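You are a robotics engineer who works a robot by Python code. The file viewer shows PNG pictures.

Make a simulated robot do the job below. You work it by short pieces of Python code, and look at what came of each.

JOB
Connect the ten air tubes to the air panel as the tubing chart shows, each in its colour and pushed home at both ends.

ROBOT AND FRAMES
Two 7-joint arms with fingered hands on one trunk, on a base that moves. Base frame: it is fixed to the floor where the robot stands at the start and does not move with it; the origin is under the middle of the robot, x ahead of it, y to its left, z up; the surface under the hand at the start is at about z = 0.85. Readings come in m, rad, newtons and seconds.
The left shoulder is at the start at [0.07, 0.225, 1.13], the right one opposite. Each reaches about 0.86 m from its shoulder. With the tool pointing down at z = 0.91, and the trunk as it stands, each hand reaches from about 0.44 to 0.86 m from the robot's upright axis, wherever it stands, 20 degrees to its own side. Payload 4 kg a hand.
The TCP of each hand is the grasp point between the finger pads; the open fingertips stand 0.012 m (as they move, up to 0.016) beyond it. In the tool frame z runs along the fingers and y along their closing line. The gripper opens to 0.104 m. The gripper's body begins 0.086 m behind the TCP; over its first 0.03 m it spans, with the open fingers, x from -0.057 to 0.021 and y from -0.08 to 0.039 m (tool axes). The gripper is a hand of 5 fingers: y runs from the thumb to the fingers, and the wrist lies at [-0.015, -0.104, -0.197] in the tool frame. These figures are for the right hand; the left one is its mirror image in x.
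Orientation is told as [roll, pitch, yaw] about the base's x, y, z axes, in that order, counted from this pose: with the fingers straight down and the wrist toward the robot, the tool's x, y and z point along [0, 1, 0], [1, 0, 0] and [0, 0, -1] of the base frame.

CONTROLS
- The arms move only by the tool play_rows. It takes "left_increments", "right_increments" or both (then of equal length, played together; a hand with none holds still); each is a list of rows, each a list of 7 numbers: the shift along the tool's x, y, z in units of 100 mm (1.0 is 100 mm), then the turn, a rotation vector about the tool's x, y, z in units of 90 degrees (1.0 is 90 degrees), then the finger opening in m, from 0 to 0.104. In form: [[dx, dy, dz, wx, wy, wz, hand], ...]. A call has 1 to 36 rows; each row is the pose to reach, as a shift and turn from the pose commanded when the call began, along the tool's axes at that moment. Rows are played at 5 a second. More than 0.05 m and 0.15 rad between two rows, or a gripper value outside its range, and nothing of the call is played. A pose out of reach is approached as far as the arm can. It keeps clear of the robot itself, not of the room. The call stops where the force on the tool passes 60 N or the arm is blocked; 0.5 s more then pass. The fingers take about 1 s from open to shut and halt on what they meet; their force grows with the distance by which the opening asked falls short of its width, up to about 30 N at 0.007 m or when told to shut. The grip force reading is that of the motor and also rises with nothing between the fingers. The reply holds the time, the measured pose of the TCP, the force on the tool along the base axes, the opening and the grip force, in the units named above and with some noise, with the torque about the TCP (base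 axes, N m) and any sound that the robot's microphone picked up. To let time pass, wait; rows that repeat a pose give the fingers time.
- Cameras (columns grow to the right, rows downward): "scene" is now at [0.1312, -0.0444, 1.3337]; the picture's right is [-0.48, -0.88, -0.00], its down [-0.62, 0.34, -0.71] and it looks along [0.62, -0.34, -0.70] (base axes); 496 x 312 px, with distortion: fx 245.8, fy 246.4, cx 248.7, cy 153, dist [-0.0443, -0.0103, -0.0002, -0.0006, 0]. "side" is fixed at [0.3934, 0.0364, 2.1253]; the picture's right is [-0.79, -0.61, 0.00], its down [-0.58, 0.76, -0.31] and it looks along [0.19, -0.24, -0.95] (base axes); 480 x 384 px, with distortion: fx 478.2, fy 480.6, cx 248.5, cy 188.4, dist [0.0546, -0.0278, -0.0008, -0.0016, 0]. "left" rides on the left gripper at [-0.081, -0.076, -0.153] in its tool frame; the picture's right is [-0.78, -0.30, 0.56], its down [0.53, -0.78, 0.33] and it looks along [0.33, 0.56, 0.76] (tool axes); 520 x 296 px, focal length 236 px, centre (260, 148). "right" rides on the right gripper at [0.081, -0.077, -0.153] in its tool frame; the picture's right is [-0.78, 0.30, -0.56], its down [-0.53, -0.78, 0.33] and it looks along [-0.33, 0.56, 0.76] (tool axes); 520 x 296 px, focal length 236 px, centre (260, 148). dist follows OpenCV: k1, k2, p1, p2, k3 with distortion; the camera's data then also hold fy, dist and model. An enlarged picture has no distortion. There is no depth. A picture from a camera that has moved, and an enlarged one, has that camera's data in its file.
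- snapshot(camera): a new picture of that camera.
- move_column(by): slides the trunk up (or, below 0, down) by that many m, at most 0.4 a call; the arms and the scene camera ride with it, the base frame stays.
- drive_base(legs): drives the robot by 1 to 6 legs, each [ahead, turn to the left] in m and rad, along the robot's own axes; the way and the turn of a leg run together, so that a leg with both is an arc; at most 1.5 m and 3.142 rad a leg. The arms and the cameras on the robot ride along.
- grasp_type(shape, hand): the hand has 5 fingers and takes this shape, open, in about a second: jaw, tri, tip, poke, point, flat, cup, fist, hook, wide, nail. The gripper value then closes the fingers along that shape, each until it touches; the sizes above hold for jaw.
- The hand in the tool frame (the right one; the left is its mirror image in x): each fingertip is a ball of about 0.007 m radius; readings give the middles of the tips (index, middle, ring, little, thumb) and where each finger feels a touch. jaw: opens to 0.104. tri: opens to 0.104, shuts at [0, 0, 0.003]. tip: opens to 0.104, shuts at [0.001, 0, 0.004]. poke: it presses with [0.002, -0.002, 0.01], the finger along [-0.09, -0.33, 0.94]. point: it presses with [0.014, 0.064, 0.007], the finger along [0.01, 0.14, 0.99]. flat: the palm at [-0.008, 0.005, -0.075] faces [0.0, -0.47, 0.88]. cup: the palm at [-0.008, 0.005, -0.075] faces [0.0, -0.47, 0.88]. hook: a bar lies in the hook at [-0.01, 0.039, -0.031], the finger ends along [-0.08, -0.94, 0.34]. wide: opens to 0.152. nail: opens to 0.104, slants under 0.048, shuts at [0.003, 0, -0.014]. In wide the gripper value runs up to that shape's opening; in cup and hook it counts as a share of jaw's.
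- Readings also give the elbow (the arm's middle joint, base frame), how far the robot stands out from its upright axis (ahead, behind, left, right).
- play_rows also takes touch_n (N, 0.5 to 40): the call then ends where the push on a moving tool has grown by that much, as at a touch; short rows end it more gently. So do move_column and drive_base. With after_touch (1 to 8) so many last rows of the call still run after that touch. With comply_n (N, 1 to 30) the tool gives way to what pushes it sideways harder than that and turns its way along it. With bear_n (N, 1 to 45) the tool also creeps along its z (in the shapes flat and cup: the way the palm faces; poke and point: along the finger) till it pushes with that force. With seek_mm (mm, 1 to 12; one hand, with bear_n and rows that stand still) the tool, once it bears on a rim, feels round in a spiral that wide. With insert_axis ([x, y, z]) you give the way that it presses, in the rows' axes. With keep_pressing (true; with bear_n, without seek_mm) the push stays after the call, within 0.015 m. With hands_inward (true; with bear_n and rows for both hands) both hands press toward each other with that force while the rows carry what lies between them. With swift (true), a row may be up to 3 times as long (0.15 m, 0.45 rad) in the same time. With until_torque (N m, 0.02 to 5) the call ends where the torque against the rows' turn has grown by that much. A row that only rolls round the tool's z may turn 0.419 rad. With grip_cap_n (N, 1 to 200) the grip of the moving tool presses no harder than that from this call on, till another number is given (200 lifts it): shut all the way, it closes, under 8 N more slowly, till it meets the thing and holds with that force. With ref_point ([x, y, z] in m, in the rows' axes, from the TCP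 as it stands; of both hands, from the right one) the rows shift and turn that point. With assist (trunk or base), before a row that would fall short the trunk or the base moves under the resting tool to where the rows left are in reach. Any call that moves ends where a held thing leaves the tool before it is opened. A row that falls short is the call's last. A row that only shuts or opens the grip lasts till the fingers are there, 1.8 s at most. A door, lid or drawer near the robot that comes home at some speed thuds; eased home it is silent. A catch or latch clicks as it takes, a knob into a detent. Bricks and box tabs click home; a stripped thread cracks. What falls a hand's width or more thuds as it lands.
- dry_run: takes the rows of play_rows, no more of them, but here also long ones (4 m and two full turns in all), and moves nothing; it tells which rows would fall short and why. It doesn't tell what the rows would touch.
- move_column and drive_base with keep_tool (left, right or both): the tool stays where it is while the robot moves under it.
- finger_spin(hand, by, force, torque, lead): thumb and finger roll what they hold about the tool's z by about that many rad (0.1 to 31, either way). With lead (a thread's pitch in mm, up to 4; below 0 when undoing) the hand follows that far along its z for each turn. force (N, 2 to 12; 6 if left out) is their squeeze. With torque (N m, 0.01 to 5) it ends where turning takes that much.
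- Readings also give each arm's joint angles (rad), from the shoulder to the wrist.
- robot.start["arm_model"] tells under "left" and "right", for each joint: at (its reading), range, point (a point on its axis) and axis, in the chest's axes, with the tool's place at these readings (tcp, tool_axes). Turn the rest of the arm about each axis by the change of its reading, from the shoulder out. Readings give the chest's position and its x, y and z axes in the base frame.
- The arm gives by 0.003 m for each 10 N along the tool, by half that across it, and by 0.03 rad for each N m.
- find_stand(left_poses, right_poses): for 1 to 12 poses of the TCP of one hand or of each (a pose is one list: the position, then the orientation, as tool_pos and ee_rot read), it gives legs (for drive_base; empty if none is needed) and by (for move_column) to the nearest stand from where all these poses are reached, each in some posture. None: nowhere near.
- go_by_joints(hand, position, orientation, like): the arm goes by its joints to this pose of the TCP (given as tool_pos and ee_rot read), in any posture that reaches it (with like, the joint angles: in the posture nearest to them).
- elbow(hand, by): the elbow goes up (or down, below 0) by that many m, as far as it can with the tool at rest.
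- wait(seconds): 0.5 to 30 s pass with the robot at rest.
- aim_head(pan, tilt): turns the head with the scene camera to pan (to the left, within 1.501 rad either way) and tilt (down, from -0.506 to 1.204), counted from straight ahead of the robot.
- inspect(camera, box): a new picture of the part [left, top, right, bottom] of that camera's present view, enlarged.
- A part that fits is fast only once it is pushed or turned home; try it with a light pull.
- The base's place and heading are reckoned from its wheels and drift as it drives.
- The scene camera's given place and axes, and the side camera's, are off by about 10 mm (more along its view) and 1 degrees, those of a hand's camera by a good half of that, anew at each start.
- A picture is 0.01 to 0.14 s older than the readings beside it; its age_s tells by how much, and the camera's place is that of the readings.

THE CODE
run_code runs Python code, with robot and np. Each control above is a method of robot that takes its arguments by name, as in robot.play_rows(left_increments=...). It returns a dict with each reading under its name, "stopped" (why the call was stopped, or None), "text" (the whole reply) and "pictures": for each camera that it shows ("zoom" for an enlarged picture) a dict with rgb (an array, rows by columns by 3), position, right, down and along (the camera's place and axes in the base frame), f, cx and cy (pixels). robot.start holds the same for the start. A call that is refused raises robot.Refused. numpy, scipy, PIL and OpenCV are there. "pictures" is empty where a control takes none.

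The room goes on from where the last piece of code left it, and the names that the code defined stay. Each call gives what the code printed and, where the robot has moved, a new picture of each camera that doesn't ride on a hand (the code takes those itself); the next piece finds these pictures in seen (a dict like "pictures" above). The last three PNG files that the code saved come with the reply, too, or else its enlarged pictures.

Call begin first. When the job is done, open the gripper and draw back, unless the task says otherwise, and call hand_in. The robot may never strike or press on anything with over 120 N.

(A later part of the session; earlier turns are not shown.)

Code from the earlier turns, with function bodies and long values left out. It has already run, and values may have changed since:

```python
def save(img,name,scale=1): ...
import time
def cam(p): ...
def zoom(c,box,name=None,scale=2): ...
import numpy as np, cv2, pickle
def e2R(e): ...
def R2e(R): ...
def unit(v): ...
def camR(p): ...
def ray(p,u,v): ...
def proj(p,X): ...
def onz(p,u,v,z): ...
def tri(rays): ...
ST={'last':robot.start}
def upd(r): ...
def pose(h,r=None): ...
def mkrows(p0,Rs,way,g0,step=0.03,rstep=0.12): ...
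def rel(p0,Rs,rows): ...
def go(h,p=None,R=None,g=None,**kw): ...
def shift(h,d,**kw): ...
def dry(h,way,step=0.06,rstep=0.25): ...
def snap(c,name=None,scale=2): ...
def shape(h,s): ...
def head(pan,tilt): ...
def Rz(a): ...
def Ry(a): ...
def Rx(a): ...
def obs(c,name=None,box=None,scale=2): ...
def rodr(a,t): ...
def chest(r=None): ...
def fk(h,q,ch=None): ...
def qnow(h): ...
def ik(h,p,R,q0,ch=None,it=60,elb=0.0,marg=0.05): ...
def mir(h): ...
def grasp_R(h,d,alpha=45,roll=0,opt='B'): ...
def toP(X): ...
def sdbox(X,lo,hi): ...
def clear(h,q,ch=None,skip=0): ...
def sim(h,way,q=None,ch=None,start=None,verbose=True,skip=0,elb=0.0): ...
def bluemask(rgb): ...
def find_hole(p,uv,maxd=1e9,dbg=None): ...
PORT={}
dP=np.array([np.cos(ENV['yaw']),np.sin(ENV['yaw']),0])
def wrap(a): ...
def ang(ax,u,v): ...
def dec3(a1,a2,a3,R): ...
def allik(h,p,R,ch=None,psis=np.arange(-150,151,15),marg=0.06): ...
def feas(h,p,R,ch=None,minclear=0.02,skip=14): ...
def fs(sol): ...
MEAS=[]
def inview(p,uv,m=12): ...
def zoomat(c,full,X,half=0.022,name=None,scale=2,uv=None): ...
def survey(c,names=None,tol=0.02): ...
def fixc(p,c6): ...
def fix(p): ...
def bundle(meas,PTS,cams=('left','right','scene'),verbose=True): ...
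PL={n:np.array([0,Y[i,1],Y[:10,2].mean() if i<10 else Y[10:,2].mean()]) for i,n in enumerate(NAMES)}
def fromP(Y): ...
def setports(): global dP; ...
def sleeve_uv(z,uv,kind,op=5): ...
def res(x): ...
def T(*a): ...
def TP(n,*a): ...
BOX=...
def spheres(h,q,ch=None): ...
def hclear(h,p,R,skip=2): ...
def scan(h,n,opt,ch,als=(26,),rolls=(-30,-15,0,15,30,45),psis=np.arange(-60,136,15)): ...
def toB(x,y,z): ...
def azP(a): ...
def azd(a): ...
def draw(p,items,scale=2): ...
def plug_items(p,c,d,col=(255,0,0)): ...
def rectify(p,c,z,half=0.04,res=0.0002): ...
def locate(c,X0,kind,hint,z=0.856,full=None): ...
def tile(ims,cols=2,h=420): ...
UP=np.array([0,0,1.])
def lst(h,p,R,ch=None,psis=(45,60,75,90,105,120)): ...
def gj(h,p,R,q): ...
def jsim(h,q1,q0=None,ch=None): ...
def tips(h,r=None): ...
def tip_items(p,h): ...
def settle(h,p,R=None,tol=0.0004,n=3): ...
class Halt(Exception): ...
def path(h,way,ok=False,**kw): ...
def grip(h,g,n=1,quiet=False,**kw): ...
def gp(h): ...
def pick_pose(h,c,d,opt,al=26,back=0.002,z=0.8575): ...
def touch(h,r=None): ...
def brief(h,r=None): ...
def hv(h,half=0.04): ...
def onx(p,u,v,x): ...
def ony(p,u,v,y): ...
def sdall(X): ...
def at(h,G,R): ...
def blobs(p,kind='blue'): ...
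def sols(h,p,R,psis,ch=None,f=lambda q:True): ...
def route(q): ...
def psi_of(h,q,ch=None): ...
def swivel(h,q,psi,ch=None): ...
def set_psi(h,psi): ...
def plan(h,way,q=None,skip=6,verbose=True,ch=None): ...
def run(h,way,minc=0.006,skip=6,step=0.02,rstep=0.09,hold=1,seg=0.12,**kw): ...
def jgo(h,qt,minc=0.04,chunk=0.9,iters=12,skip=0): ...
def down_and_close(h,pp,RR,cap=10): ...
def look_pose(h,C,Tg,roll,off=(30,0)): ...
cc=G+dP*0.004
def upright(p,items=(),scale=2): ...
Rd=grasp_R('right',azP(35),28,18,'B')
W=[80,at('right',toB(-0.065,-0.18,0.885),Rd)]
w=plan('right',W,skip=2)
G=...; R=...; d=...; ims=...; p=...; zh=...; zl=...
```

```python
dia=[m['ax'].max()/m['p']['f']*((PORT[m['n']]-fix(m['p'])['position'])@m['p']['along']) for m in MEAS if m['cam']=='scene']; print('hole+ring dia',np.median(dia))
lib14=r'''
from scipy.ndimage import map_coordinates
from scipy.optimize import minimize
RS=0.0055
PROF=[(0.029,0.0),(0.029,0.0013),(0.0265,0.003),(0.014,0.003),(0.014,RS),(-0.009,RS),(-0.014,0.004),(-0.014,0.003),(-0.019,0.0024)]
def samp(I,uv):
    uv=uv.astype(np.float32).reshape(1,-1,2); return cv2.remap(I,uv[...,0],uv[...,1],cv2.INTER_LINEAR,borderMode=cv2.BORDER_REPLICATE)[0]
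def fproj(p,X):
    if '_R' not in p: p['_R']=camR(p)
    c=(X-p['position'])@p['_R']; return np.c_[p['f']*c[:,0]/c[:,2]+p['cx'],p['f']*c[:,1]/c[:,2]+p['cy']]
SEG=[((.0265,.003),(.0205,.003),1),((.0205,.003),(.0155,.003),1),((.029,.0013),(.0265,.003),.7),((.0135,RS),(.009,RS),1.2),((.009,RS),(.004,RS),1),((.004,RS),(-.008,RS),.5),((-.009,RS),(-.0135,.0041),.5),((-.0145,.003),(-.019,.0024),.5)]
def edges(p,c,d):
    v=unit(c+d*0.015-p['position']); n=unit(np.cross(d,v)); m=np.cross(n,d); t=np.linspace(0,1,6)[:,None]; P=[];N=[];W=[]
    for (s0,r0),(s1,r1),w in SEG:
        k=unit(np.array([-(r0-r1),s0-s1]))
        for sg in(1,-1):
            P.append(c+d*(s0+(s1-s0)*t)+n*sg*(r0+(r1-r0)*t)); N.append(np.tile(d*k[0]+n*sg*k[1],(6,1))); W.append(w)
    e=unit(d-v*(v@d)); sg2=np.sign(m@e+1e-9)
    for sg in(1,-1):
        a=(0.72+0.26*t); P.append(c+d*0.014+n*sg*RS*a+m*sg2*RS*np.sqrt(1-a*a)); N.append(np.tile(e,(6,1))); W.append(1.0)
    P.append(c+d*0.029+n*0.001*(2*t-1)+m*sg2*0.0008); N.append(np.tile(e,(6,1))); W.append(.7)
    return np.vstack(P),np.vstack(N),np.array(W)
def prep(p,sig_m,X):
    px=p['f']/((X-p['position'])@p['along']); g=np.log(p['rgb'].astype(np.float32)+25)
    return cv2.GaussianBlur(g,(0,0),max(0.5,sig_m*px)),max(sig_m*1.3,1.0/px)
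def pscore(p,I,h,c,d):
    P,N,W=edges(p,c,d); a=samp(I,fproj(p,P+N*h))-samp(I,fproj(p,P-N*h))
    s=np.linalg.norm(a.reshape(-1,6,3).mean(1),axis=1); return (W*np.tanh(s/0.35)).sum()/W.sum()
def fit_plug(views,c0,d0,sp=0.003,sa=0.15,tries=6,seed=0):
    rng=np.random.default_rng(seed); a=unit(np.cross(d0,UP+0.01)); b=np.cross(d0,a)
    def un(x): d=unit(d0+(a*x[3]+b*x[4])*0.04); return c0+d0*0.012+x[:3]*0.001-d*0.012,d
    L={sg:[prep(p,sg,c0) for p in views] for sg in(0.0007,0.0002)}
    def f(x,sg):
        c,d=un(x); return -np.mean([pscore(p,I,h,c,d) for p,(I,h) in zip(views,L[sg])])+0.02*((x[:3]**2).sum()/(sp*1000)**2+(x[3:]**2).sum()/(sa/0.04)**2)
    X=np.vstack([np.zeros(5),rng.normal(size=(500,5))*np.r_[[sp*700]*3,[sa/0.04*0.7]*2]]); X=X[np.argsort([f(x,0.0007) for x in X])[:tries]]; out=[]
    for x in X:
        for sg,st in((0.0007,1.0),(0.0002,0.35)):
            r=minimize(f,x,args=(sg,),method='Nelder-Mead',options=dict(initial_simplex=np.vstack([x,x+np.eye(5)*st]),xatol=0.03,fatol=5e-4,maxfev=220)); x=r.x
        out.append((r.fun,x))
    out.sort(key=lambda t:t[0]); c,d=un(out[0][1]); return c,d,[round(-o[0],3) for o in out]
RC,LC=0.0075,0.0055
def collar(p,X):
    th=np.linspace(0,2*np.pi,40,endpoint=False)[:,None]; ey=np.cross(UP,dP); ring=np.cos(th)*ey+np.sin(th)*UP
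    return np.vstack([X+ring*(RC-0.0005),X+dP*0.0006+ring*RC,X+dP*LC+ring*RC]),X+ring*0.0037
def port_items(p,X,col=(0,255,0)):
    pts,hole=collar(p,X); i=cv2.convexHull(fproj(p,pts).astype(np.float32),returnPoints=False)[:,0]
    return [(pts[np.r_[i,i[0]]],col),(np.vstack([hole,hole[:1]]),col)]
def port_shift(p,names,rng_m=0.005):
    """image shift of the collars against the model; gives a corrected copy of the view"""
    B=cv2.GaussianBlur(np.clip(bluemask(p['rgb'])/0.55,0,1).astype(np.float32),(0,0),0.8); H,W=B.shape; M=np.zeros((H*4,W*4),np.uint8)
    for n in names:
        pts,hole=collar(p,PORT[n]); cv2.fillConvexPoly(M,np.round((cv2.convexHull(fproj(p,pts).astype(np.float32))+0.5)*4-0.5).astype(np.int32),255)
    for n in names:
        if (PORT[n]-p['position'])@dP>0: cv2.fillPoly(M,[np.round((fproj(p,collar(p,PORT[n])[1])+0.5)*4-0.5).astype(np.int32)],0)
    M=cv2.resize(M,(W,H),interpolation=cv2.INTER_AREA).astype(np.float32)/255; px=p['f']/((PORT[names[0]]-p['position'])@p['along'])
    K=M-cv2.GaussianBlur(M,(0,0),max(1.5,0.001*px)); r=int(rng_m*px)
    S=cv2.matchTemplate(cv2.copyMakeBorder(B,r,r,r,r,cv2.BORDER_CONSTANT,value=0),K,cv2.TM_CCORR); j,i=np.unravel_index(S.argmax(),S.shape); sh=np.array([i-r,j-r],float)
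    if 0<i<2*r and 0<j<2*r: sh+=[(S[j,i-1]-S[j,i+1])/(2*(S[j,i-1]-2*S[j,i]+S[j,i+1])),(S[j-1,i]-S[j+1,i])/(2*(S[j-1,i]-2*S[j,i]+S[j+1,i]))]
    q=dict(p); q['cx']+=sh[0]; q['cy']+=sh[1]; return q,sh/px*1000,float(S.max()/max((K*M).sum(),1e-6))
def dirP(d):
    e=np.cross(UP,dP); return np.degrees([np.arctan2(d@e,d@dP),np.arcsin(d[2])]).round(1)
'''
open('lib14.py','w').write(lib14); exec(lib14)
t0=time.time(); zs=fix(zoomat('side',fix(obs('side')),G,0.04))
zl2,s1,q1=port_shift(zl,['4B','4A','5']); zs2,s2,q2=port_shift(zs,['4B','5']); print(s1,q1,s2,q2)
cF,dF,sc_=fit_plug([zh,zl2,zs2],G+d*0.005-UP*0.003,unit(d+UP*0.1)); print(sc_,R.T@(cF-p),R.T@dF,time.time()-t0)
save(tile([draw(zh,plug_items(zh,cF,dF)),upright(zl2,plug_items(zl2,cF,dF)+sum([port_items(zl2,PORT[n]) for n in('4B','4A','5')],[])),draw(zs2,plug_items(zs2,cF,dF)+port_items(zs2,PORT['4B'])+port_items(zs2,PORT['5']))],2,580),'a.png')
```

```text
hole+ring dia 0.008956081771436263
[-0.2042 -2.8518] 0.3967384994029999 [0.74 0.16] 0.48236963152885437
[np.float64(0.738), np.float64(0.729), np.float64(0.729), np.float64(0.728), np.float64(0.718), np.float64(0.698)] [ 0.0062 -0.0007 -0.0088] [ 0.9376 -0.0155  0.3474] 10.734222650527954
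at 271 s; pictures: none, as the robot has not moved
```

View /workdir/runs/start0/a.png

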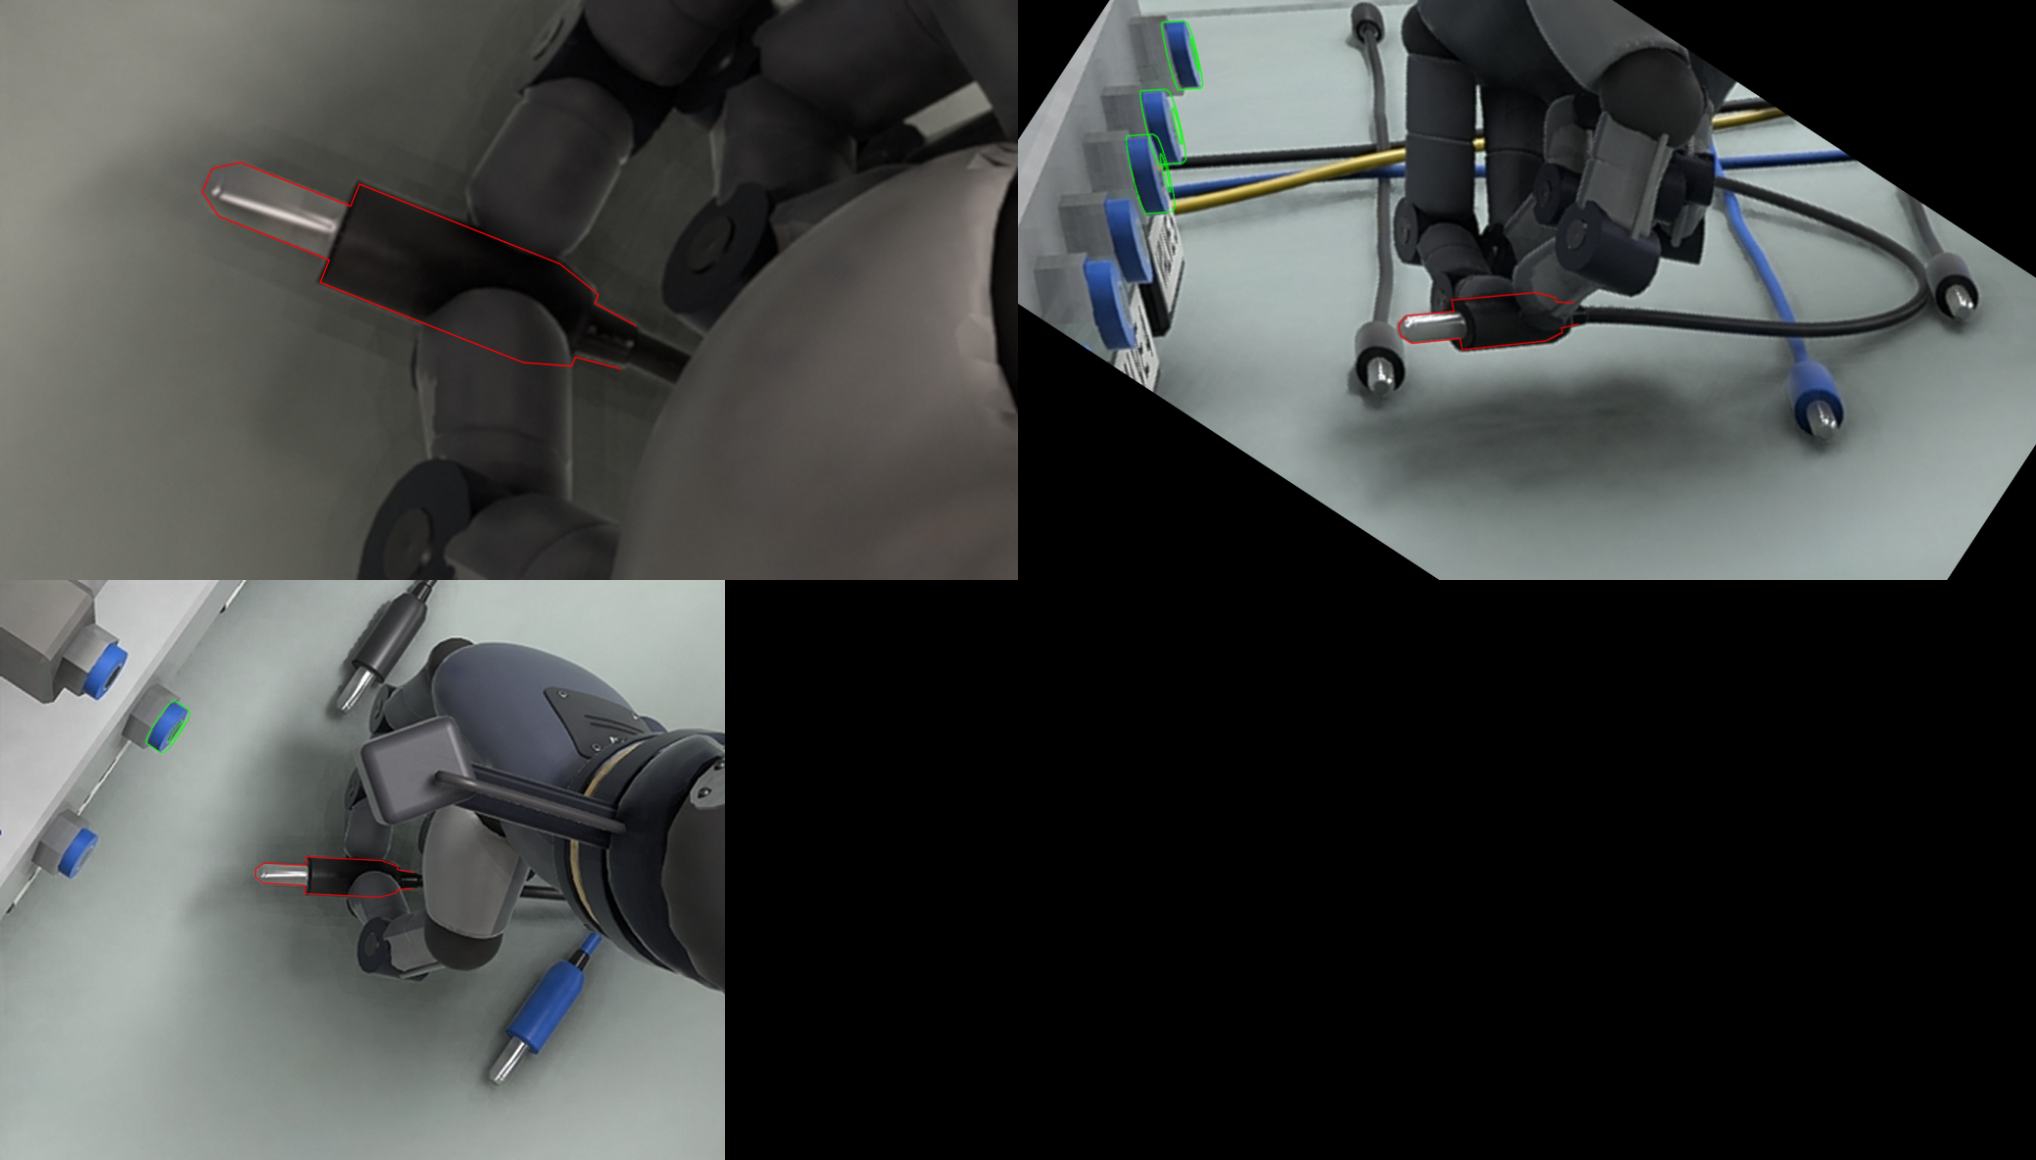

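```python
lib15=r'''
RC,LC=0.008,0.005
PROF=[(0.029,0.0),(0.0287,0.0013),(0.0277,0.0024),(0.026,0.003),(0.014,0.003),(0.014,RS),(-0.009,RS),(-0.014,0.004),(-0.014,0.003),(-0.019,0.0024)]
BOX['upper']=([0.013,-0.30,1.042],[0.055,0.27,1.080]); BOX['sup']=([0.013,0.275,1.039],[0.055,0.325,1.084]); BOX['ej']=([0.013,-0.335,1.039],[0.055,-0.285,1.084]); BOX['lower']=([0.013,-0.28,0.87],[0.055,0.275,0.948])
IH={}
def setIH(h,c,d):
    p,R=pose(h); IH[h]=(R.T@(c-p),R.T@d); print('   in hand',IH[h][0],IH[h][1],'lean %.1f'%np.degrees(np.arcsin(IH[h][1][2])))
def held(h):
    p,R=pose(h); return p+R@IH[h][0],R@IH[h][1]
def align(a,b):
    n=np.cross(a,b); s=np.linalg.norm(n); return np.eye(3) if s<1e-9 else rodr(n/s,np.arctan2(s,a@b))
def put(h,tip,d=None,roll=30):
    """TCP pose that has the held plug's tip at this point, pointing along d"""
    d=dP if d is None else unit(d); ct,dt=IH[h]; opt='B' if dt[0]*mir(h)>0 else 'A'
    R=grasp_R(h,d,np.degrees(np.arcsin(dt[2])),roll*mir(h),opt); R=align(R@dt,d)@R
    return np.asarray(tip)-d*0.029-R@ct,R
def tile(ims,cols=2,h=420):
    ims=[cv2.resize(i,(int(i.shape[1]*h/i.shape[0]),h),interpolation=cv2.INTER_AREA) for i in ims]
    rows=[np.hstack(ims[i:i+cols]) for i in range(0,len(ims),cols)]; W=max(r.shape[1] for r in rows)
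    o=np.vstack([np.pad(r,((0,0),(0,W-r.shape[1]),(0,0))) for r in rows]); k=min(1,1900/max(o.shape[:2]))
    return o if k==1 else cv2.resize(o,None,fx=k,fy=k,interpolation=cv2.INTER_AREA)
def crop(p,X,items,half=(0.04,0.022),up=None,size=(640,352)):
    """picture round X, turned so that the panel is on the right"""
    uv=fproj(p,np.array([X,X+dP*0.01])); px=p['f']/((X-p['position'])@p['along']); e=uv[1]-uv[0]
    a=np.degrees(np.arctan2(e[1],e[0])); k=size[0]/(2*half[0]*px)
    M=cv2.getRotationMatrix2D(tuple(map(float,uv[0])),a,k); M[:,2]+=np.array(size)/2-uv[0]
    if p['cam']!='scene' and (M[:,:2]@(fproj(p,np.array([X+UP*0.01]))[0]-uv[0]))[1]>0 and abs(unit(X-p['position'])[2])<0.7: M[1]*=-1; M[1,2]+=size[1]
    im=cv2.warpAffine(np.ascontiguousarray(p['rgb']),M,size,flags=cv2.INTER_CUBIC); im=(255*(im/255.)**0.8).astype(np.uint8)
    for P,col in items:
        q=fproj(p,np.atleast_2d(P))@M[:,:2].T+M[:,2]; cv2.polylines(im,[np.round(q*16).astype(np.int32)],False,col,1,cv2.LINE_AA,4)
    cv2.putText(im,p['cam'],(4,16),0,0.55,(255,255,0),1); return im
def look(h,n,cams,sp=0.002,sa=0.08,update=True,nb=(),tries=4,shift_ok=True):
    c,d=held(h); X=(c+PORT[n])/2 if np.linalg.norm(c-PORT[n])<0.06 else c; V=[]
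    for k in cams:
        v=fix(zoomat(k,fix(obs(k)),X,0.03))
        if shift_ok:
            w,s,q=port_shift(v,[n,*nb] if k!=h else [n]); print('  ',k,'shift mm',s.round(1),'q %.2f'%q)
            if q>0.2: v=w
        V.append(v)
    c,d,sc=fit_plug(V,c,d,sp,sa,tries); tip=toP(c+d*0.029)[0]-PL[n]
    print('   tip-port mm',(tip*1000).round(1),'yaw,pitch',dirP(d),'score',[float(s) for s in sc[:3]])
    if update: setIH(h,c,d)
    return [crop(v,X,plug_items(v,c,d)+port_items(v,PORT[n])) for v in V],tip,V
'''
open('lib15.py','w').write(lib15); exec(lib15)
setIH('right',cF,dF)
def tipat(x,y,z): return toB(x,y,z)
W=[put('right',toB(-0.04,-0.16,0.94),azP(25),22),65,put('right',toB(-0.014,-0.14,0.945)),58,put('right',toB(-0.014,-0.05,0.94)),55,put('right',toB(-0.014,0.05,0.935)),55,put('right',PORT['1B']-dP*0.010)]
w=plan('right',W+[put('right',PORT['1B']+dP*0.015)],skip=2)
if w[0]>0.006 and w[1]<0.003:
    run('right',W,skip=2)
    ims,tip,V=look('right','1B',['right','left','side'],nb=('1A','2A'),sp=0.003,sa=0.15); save(tile(ims,2,440),'a.png')
```

```text
in hand [ 0.0062 -0.0007 -0.0088] [ 0.9376 -0.0155  0.3474] lean 20.3
  err 0.0000 (0.04, 'lports', 4) [ 1.38  0.94 -1.89  1.8  -2.24  1.05 -0.75] psi 77
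  err 0.0000 (0.046, 'lports', 4) [ 1.61  0.87 -2.2   1.8  -2.18  0.92 -0.63] psi 65
  err 0.0000 (0.037, 'upper', 22) [ 1.55  0.75 -2.08  1.72 -2.03  1.04 -0.25] psi 69
  err 0.0000 (0.037, 'upper', 22) [ 1.7   0.66 -2.31  1.72 -1.95  0.91 -0.17] psi 58
  err 0.0000 (0.033, 'upper', 22) [ 1.65  0.46 -2.25  1.69 -1.95  0.99  0.  ] psi 60
  err 0.0000 (0.033, 'upper', 22) [ 1.7   0.41 -2.33  1.69 -1.91  0.92  0.03] psi 55
  err 0.0000 (0.029, 'uports', 22) [ 1.64  0.17 -2.24  1.57 -1.85  1.01  0.13] psi 58
  err 0.0000 (0.029, 'uports', 22) [ 1.67  0.15 -2.29  1.57 -1.82  0.97  0.14] psi 55
  err 0.0000 (0.023, 'upper', 22) [ 1.6  -0.04 -2.23  1.39 -1.75  1.04  0.13] psi 58
  err 0.0000 (0.012, 'lports', 2) [ 1.58 -0.06 -2.21  1.28 -1.71  1.03  0.03] psi 58
   psi 65 [ 1.616  0.86  -2.206  1.798 -2.169  0.915 -0.642]
   psi 57 [ 1.707  0.656 -2.325  1.714 -1.946  0.897 -0.168]
   psi 65 [ 1.576  0.487 -2.168  1.684 -2.012  1.04  -0.019]
   psi 69 [ 1.51   0.248 -2.084  1.555 -1.965  1.129  0.072]
t=283.5 right p=[0.5517 0.0492 0.9232] e=[ 0.351  0.525 -1.519] F=[ 0.7 -0.9  0.2] gap=0.0042 gf=5.4
   right_touch: [[0.0011, 0.0032, -0.0098], -, -, -, [0.0036, -0.007, -0.0089]]
   q [ 1.457  0.04  -2.037  1.382 -1.934  1.185  0.093] psi 72 (0.026, 'uports', 22)
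   right shift mm [ 2.1 -0.7] q 0.36
   left shift mm [ 1.  -4.2] q 0.27
   side shift mm [0.3 0.2] q 0.40
   tip-port mm [-9.4  0.8  1.3] yaw,pitch [1.6 0.1] score [0.588, 0.588, 0.588]
   in hand [ 0.0067 -0.0011 -0.0076] [ 0.9309 -0.039   0.3632] lean 21.3
at 284 s; pictures: scene, side, a.png
```

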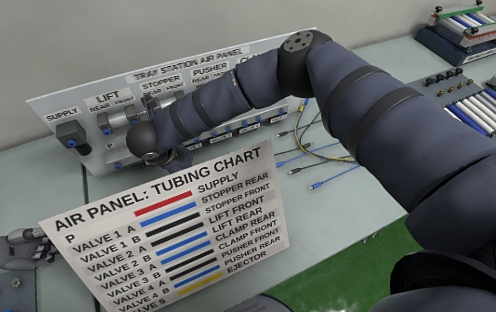

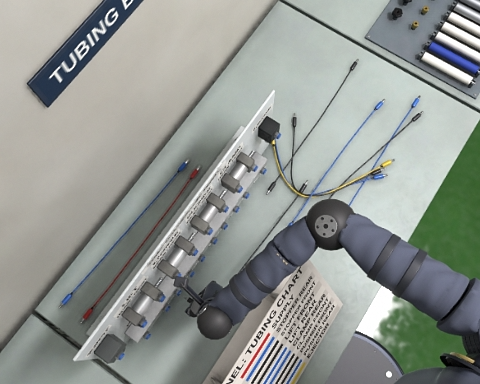

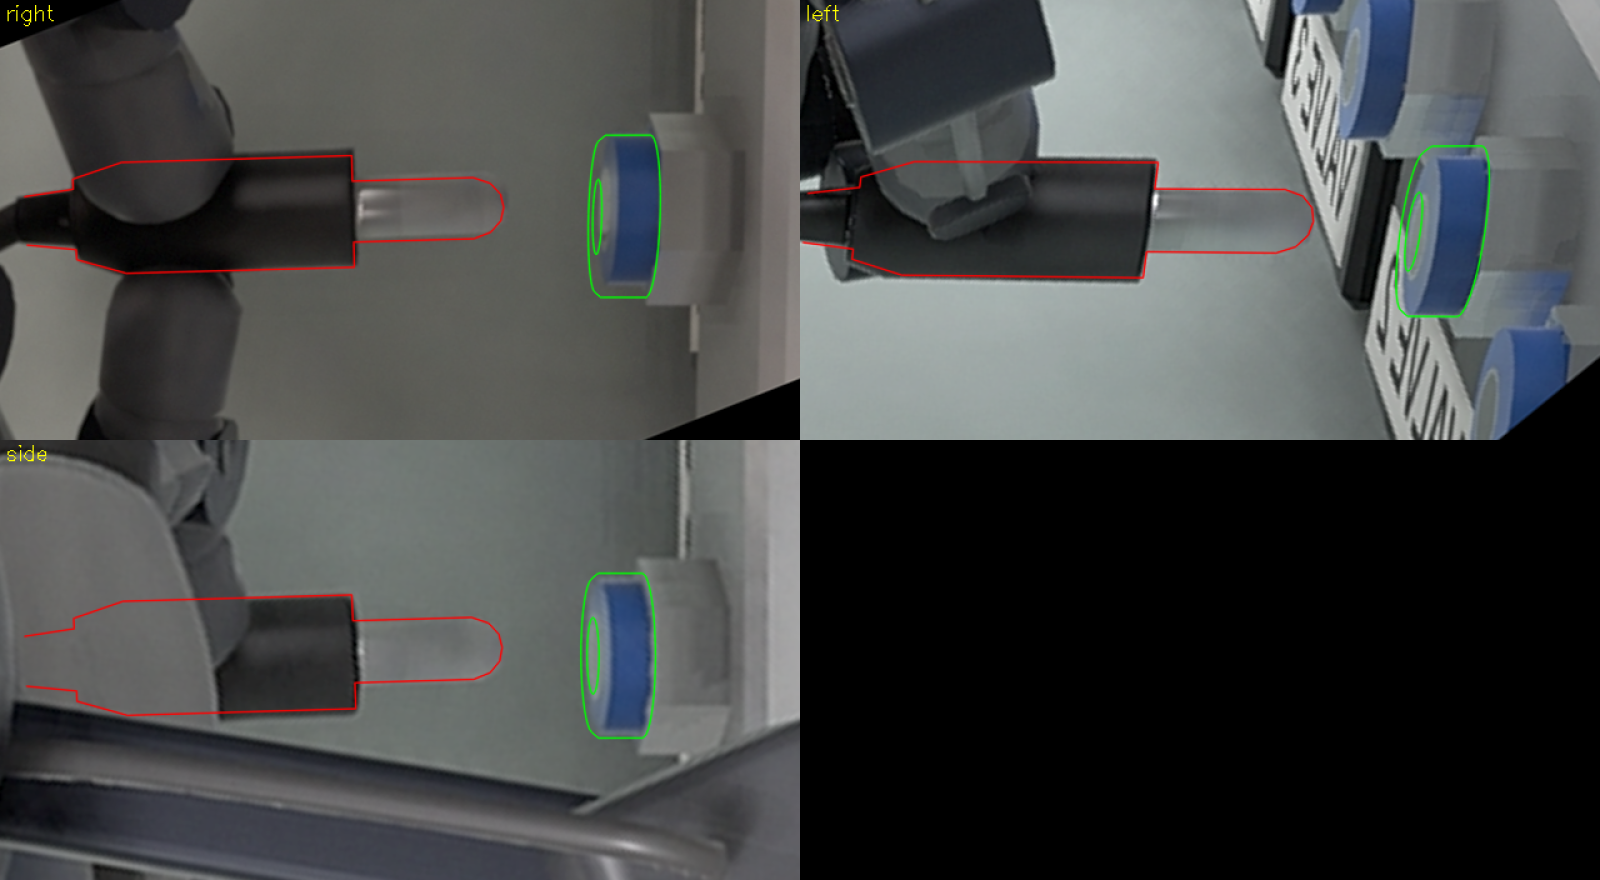

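```python
RC,LC,RS=0.0073,0.0045,0.0057
ims,tip,V=look('right','1B',['right','left','side'],nb=('1A','2A'))
go('right',*put('right',PORT['1B']-dP*0.002),step=0.003,hold=2)
ims,tip,V=look('right','1B',['right','left','side'],nb=('1A','2A')); save(tile(ims,3,350),'a.png')
```

```text
right shift mm [-0.3 -0.5] q 0.55
   left shift mm [ 1.5 -4.8] q 0.35
   side shift mm [ 0.1 -0. ] q 0.55
   tip-port mm [-10.1   0.7   1.3] yaw,pitch [2.6 0.2] score [0.63, 0.63, 0.629]
   in hand [ 0.0061 -0.0006 -0.008 ] [ 0.9276 -0.0547  0.3696] lean 21.7
t=284.7 right p=[0.5608 0.0503 0.9221] e=[ 0.352  0.515 -1.563] F=[0.3 0.1 0.4] gap=0.0042 gf=5.5
   right_touch: [[0.001, 0.0033, -0.0099], -, -, -, [0.0037, -0.0074, -0.0103]]
   right shift mm [-0.4 -1. ] q 0.55
   left shift mm [ 1.6 -4.7] q 0.37
   side shift mm [ 0.1 -0.1] q 0.53
   tip-port mm [-1.6  0.   0.1] yaw,pitch [0.1 0.1] score [0.693, 0.693, 0.693]
   in hand [ 0.0057 -0.0007 -0.0081] [ 0.9269 -0.0547  0.3713] lean 21.8
at 285 s; pictures: scene, side, a.png
```

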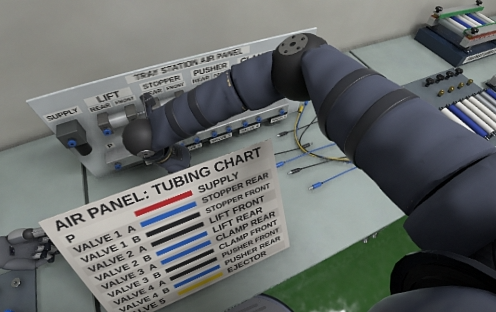

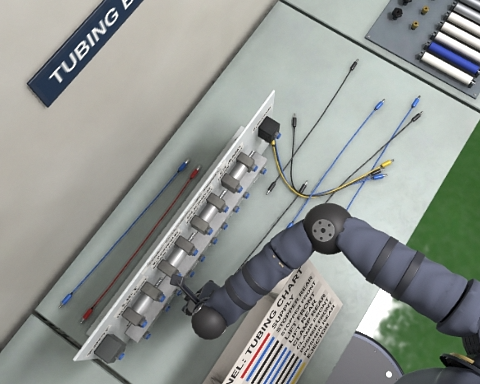

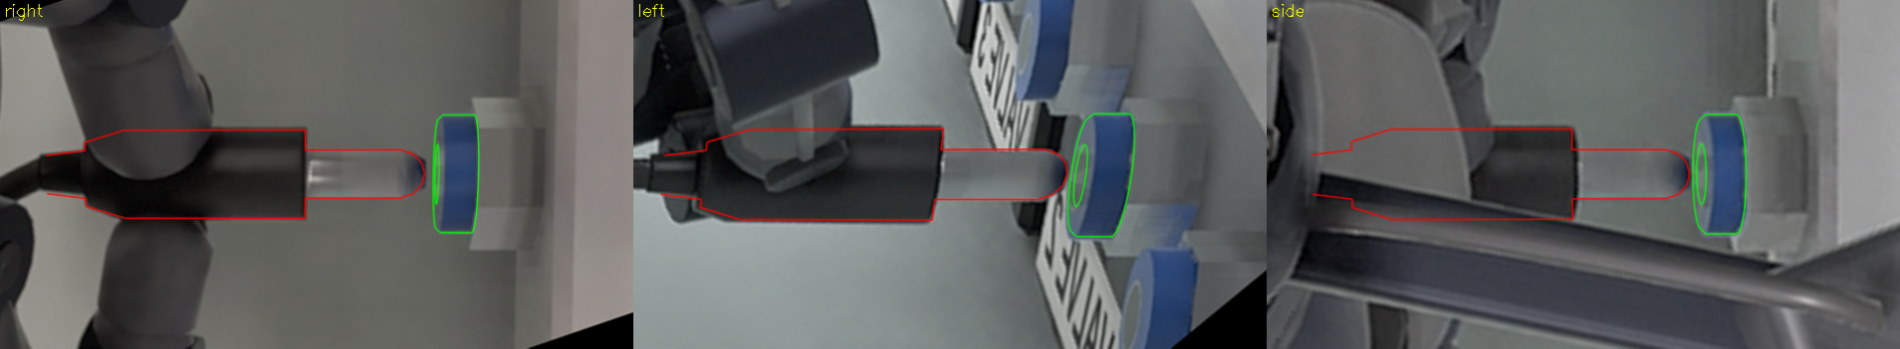

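```python
lib16=r'''
def FP(h):
    r=ST['last']; F=np.array(r.get(h+'_mean force') or r[h+'_ft_force'],float); return np.array([F@dP,F@np.cross(UP,dP),F[2]])
def extra(r):
    known=('time','left_','right_','trunk travel','robot x','stands out','chest','head pan','left joints allow','right joints allow')
    return [l for l in r['text'].split('\n') if l and not l.startswith(known)]
def tch(h):
    l=[x for x in ST['last']['text'].split('\n') if x.startswith(h+'_touch')]; return l[0].split(':')[1].replace('-, ','') if l else 'no touch'
def push(h,n,steps,ds=0.002,fmax=5,lat=np.zeros(3)):
    for i in range(steps):
        r=shift(h,dP*ds+lat,step=0.003,hold=3,quiet=True); F=FP(h); c,d=held(h)
        print('   tip',((toP(c+d*0.029)[0]-PL[n])*1000).round(1),'F',F.round(1),'gap',r[h+'_finger_gap'],'gf',r[h+'_grasp_force'],tch(h),*extra(r))
        if np.linalg.norm(F)>fmax: break
    return F
'''
open('lib16.py','w').write(lib16); exec(lib16)
push('right','1B',8)
ims,tip,V=look('right','1B',['right','left','side'],nb=('1A','2A'),update=False); save(tile(ims,3,350),'a.png')
```

```text
tip [-0.4 -1.2 -0.4] F [-0.4 -0.2 -0.1] gap 0.0042 gf 5.2  [[0.0011, 0.0029, -0.0099], [0.0038, -0.007, -0.0092]]
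   tip [ 2.1 -0.6 -1.8] F [-0.2 -0.4 -0.2] gap 0.0042 gf 5.1  [[0.0008, 0.0029, -0.0101], [0.0047, -0.0059, -0.01]]
   tip [ 3.8 -1.1 -1.5] F [-1.3 -0.6 -0.1] gap 0.0042 gf 5.2  [[0.0023, 0.0038, -0.0096], [0.0038, -0.0069, -0.0101]]
   tip [ 5.5 -0.4  0.3] F [-2.1 -1.  -0.2] gap 0.0036 gf 5.1  [[0.001, 0.004, -0.0094], [0.005, -0.0067, -0.0091]]
   tip [ 6.9  0.1 -0.7] F [-3.4 -0.6  0. ] gap 0.0035 gf 12.6  [[0.0008, 0.0036, -0.0085], [0.0041, -0.0065, -0.0084]]
   tip [ 9.6  0.3 -0. ] F [-3.  -0.3  0.3] gap 0.0036 gf 12.0  [[0.0022, 0.0032, -0.0093], [0.0041, -0.0071, -0.0093]]
   tip [ 9.4  1.2 -0.3] F [-4.3 -0.2  0.4] gap 0.0036 gf 12.4  [[0.0016, 0.0037, -0.0086], [0.0045, -0.007, -0.0097]]
   tip [11.2 -0.2 -0.7] F [-6.2 -0.1 -0.4] gap 0.0035 gf 11.8  [[0.0022, 0.0031, -0.01], [0.0036, -0.0075, -0.0095]]
   right shift mm [ 0.7 -1.6] q 0.60
   left shift mm [ 0.4 -3. ] q 0.42
   side shift mm [ 0.1 -0. ] q 0.50
   tip-port mm [ 9.7 -0.3  0.1] yaw,pitch [ 0.  -0.1] score [0.562, 0.561, 0.461]
at 293 s; pictures: scene, side, a.png
```

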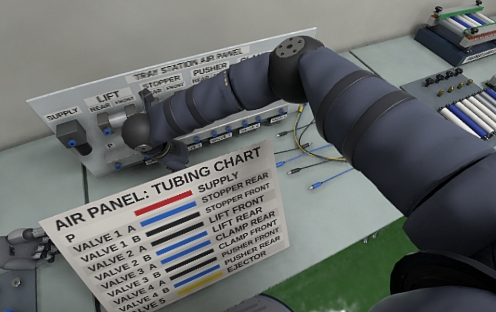

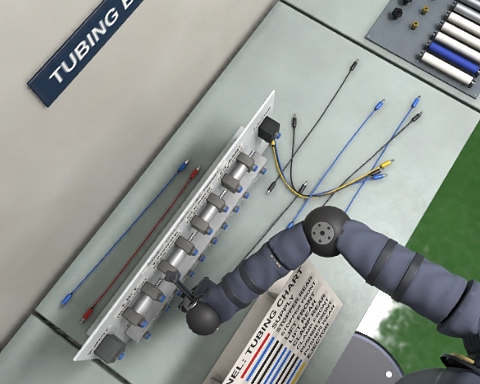

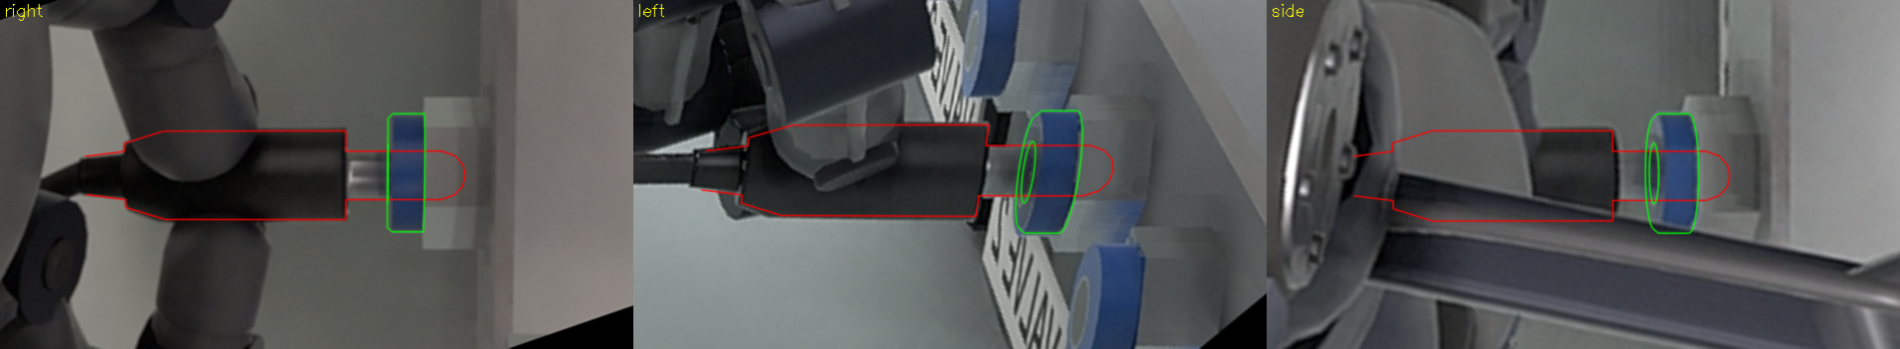

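```python
push('right','1B',8,ds=0.0012,fmax=13)
ims,tip,V=look('right','1B',['right','left','side'],nb=('1A','2A'),update=False,sp=0.004); save(tile(ims,3,350),'a.png')
```

```text
tip [12.4  0.8 -0.5] F [-7.  -0.2 -0.2] gap 0.0035 gf 12.4  [[0.0021, 0.0039, -0.0092], [0.0028, -0.0072, -0.0103]]
   tip [12.9  0.7 -0.6] F [-7.7 -0.3  0.2] gap 0.0035 gf 12.1  [[0.0023, 0.0044, -0.0106], [0.0029, -0.0077, -0.0093]]
   tip [12.7  0.8  0.3] F [-9.2 -0.5  0.3] gap 0.0036 gf 11.9  [[0.0024, 0.0035, -0.0096], [0.0023, -0.0064, -0.0104]]
   tip [13.3  0.1  0.3] F [-9.4 -1.1  0.2] gap 0.0036 gf 11.5  [[0.0017, 0.0041, -0.0102], [0.0023, -0.0061, -0.0102]]
   tip [15.9  1.2 -0.2] F [-9.6 -1.  -0.9] gap 0.0036 gf 12.2  [[0.0022, 0.0034, -0.0104], [0.0023, -0.0055, -0.0094]]
   tip [16.4  1.4 -0.5] F [-9.5 -1.2 -0.3] gap 0.0036 gf 12.0  [[0.0022, 0.0032, -0.01], [0.0019, -0.0061, -0.0092]]
   tip [16.4 -0.6 -0.8] F [-10.4  -1.   -0.9] gap 0.0036 gf 12.1  [[0.0018, 0.0039, -0.0085], [0.0026, -0.0057, -0.0097]]
   tip [17.3  0.3 -0.7] F [-10.1  -0.7  -0.6] gap 0.0036 gf 11.5  [[0.0021, 0.0042, -0.0094], [0.0016, -0.0066, -0.0098]]
   right shift mm [ 1.1 -0. ] q 0.53
   left shift mm [ 0.3 -3.4] q 0.41
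   side shift mm [ 0.  -0.1] q 0.47
   tip-port mm [15.4  0.7  0.1] yaw,pitch [1.6 0.4] score [0.434, 0.433, 0.432]
at 300 s; pictures: scene, side, a.png
```

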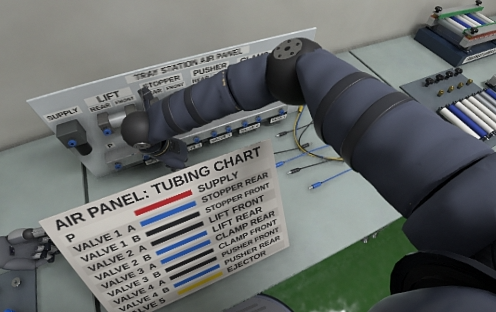

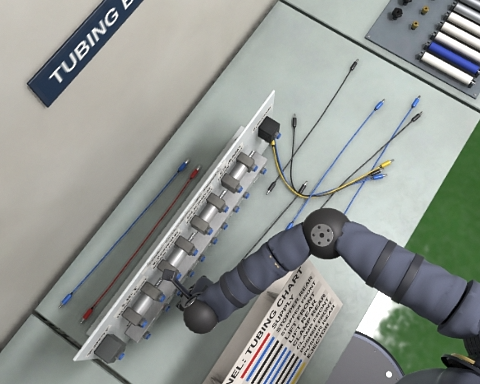

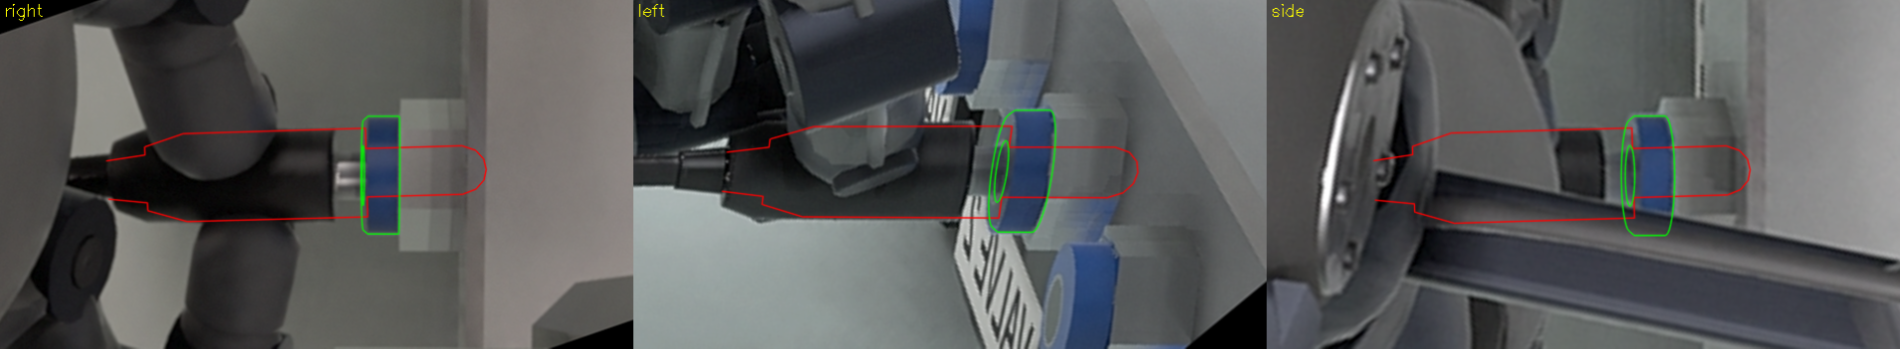

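```python
lib17=r'''
def unload(h,n,tol=0.8):
    for i in range(8):
        F=FP(h)
        if abs(F[0])<tol: break
        shift(h,dP*np.clip(F[0]*0.0003,-0.002,0.002),hold=3,quiet=True)
    print('   unloaded',FP(h).round(1))
def depth(h,n,V):
    """gap between the sleeve's front and the collar, from a brightness profile along the axis"""
    out=[]
    for v in V:
        s=np.arange(-0.016,0.004,0.0001); vv=unit(PORT[n]-v['position']); nn=unit(np.cross(dP,vv)); m=np.cross(nn,dP); m*=-np.sign(m@vv)
        I=v['rgb'].astype(np.float32); pr=[]
        for sg in(1,-1):
            pr.append(np.mean([samp(I,fproj(v,PORT[n]+np.outer(s,dP)+nn*sg*a+m*np.sqrt(RS**2-a*a))) for a in(0.0038,0.0044,0.005)],0))
        out.append((s,pr))
    return out
def shot(h,n,cams,gap=None,nb=()):
    ims=[]
    for k in cams:
        v=fix(zoomat(k,fix(obs(k)),PORT[n]-dP*0.012,0.025)); w,s,q=port_shift(v,[n,*nb] if k!=h else [n]); v=w if q>0.25 else v
        it=[] if gap is None else plug_items(v,PORT[n]-dP*(0.014+gap),dP)
        ims.append(crop(v,PORT[n]-dP*0.012,it,half=(0.03,0.02)))
    return ims
'''
open('lib17.py','w').write(lib17); exec(lib17)
unload('right','1B')
grip('right',0.018,n=5)
RI=grasp_R('right',dP,26,30,'B')
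# the model offset seen by the cameras: plug axis against the hand
cpl=PORT['1B']-dP*(0.014+0.0035)
W=[at('right',cpl-dP*0.0065,RI)]
run('right',W,skip=2,hold=2)
ims=shot('right','1B',['right','left','side'],0.0035,('1A','2A'))
grip('right',0.0,n=10,grip_cap_n=18)
ims+=shot('right','1B',['right','left','side'],0.0035,('1A','2A')); print(FP('right'))
save(tile(ims,3,350),'a.png')
```

```text
unloaded [ 0.3 -0.5  0. ]
t=307.1 right p=[0.5794 0.0526 0.922 ] e=[ 0.348  0.517 -1.565] F=[0.8 0.2 0.5] gap=0.0188 gf=0.1
t=308.2 right p=[0.5715 0.0516 0.918 ] e=[ 0.452  0.529 -1.504] F=[ 0.1 -0.1 -0.3] gap=0.0188 gf=0.1
   q [ 1.44   0.014 -2.061  1.337 -2.018  1.161  0.169] psi 71 (0.018, 'lports', 2)
t=311.2 right p=[0.5715 0.0516 0.9183] e=[ 0.452  0.529 -1.504] F=[-0.7 -0.4  1.3] gap=0.0032 gf=17.9
   right_touch: [[0.0033, 0.003, -0.0105], -, -, -, [0.0022, -0.0078, -0.0118]]
[-0.2382 -0.4047  0.46  ]
at 311 s; pictures: scene, side, a.png
```

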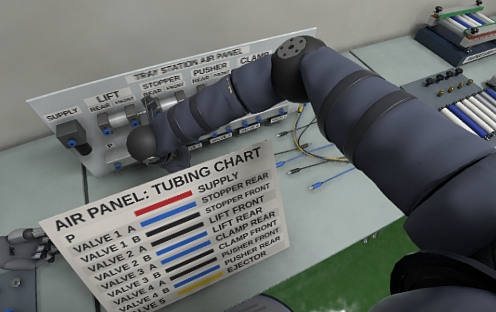

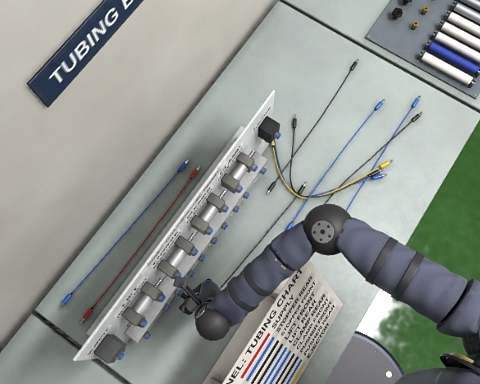

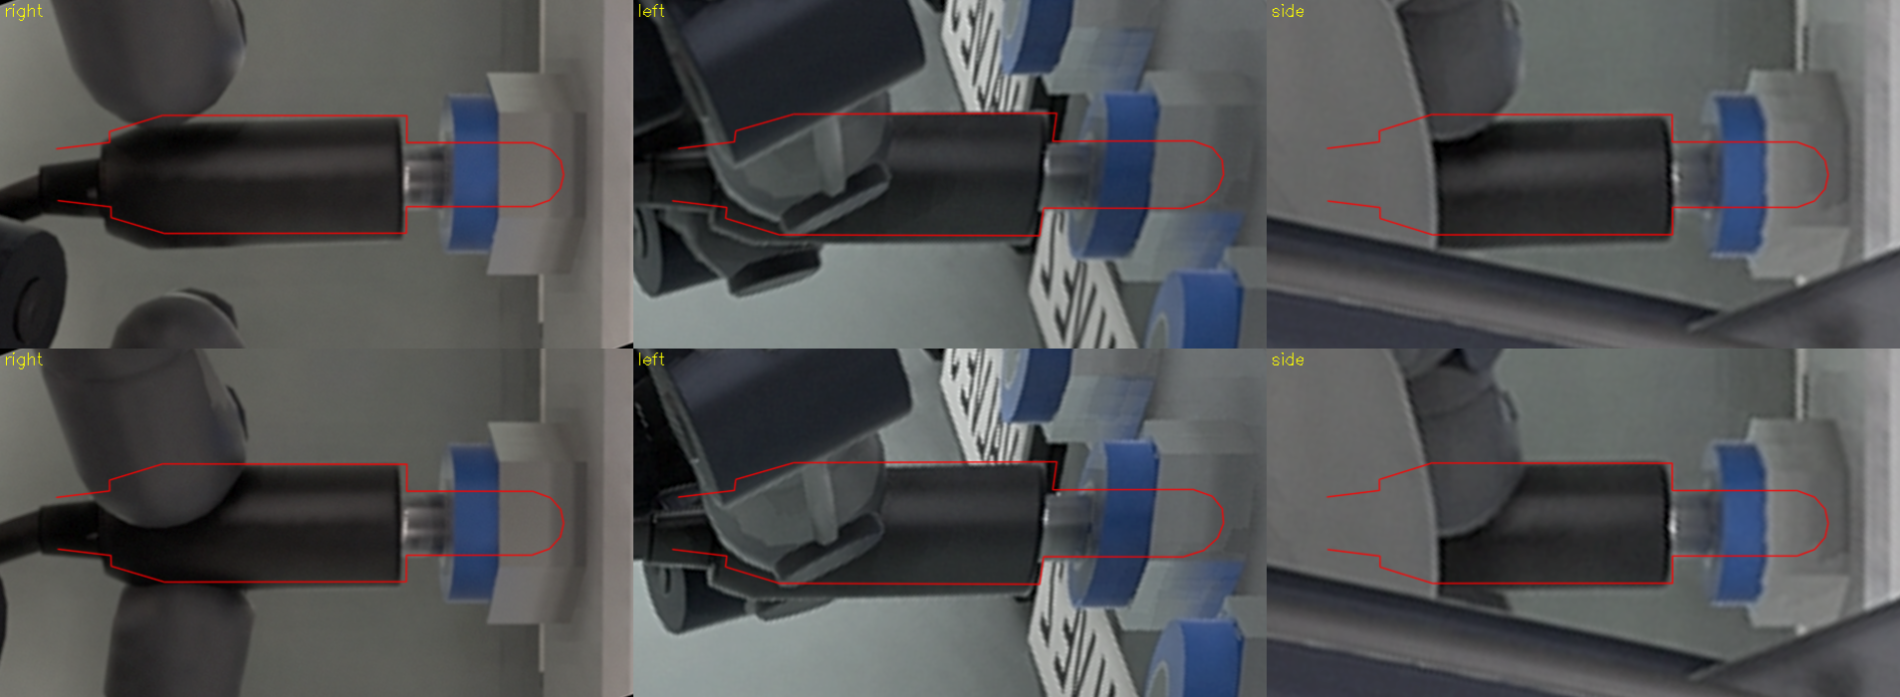

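```python
p,R=pose('right'); IH['right']=(R.T@(PORT['1B']-dP*0.018-p),R.T@dP)
push('right','1B',10,ds=0.0015,fmax=22)
ims=shot('right','1B',['right','left','side'],0.0,('1A','2A')); save(tile(ims,3,350),'a.png')
```

```text
tip [11.1  0.2 -0.1] F [-2.9 -1.2  0.5] gap 0.0032 gf 18.5  [[0.0029, 0.0028, -0.0107], [0.0023, -0.0083, -0.0125]]
   tip [11.5  0.1 -0.1] F [-5.8 -0.9  0.6] gap 0.0032 gf 18.2  [[0.0037, 0.003, -0.0109], [0.0021, -0.008, -0.0126]]
   tip [11.4 -0.3 -0.2] F [-8.  -1.3  0.4] gap 0.0034 gf 17.5  [[0.0033, 0.0036, -0.0109], [0.0011, -0.0082, -0.0134]]
   tip [11.7 -0.2 -0.2] F [-9.7 -1.7  0.6] gap 0.0034 gf 17.9  [[0.0031, 0.0022, -0.0121], [0.002, -0.0079, -0.0131]]
   tip [14.2  0.6 -1.9] F [-11.3  -1.3   0.8] gap 0.0035 gf 18.0  [[0.0036, 0.0025, -0.0114], [0.001, -0.0074, -0.0127]]
   tip [14.7  0.7 -2. ] F [-13.   -2.3   0.8] gap 0.0035 gf 18.4  [[0.0022, 0.0031, -0.011], [0.0014, -0.0076, -0.012]]
   tip [13.7 -0.7 -0.7] F [-14.1  -1.8   0.8] gap 0.0038 gf 18.2  [[0.002, 0.0029, -0.0109], [0.0005, -0.0077, -0.0133]]
   tip [18.   0.3 -0.7] F [-12.7  -1.6   1.5] gap 0.0035 gf 18.3  [[0.0021, 0.003, -0.0108], [0.0004, -0.0083, -0.0124]] heard: snap
   tip [18.2  0.4 -0.9] F [-12.6  -1.9   2.5] gap 0.0035 gf 17.9  [[0.0025, 0.0036, -0.0114], [0.0009, -0.0078, -0.013]]
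   tip [18.2  0.5 -0.8] F [-14.1  -2.5   2.5] gap 0.0035 gf 17.9  [[0.0021, 0.0027, -0.0104], [0.0009, -0.0079, -0.0128]]
at 320 s; pictures: scene, side, a.png
```

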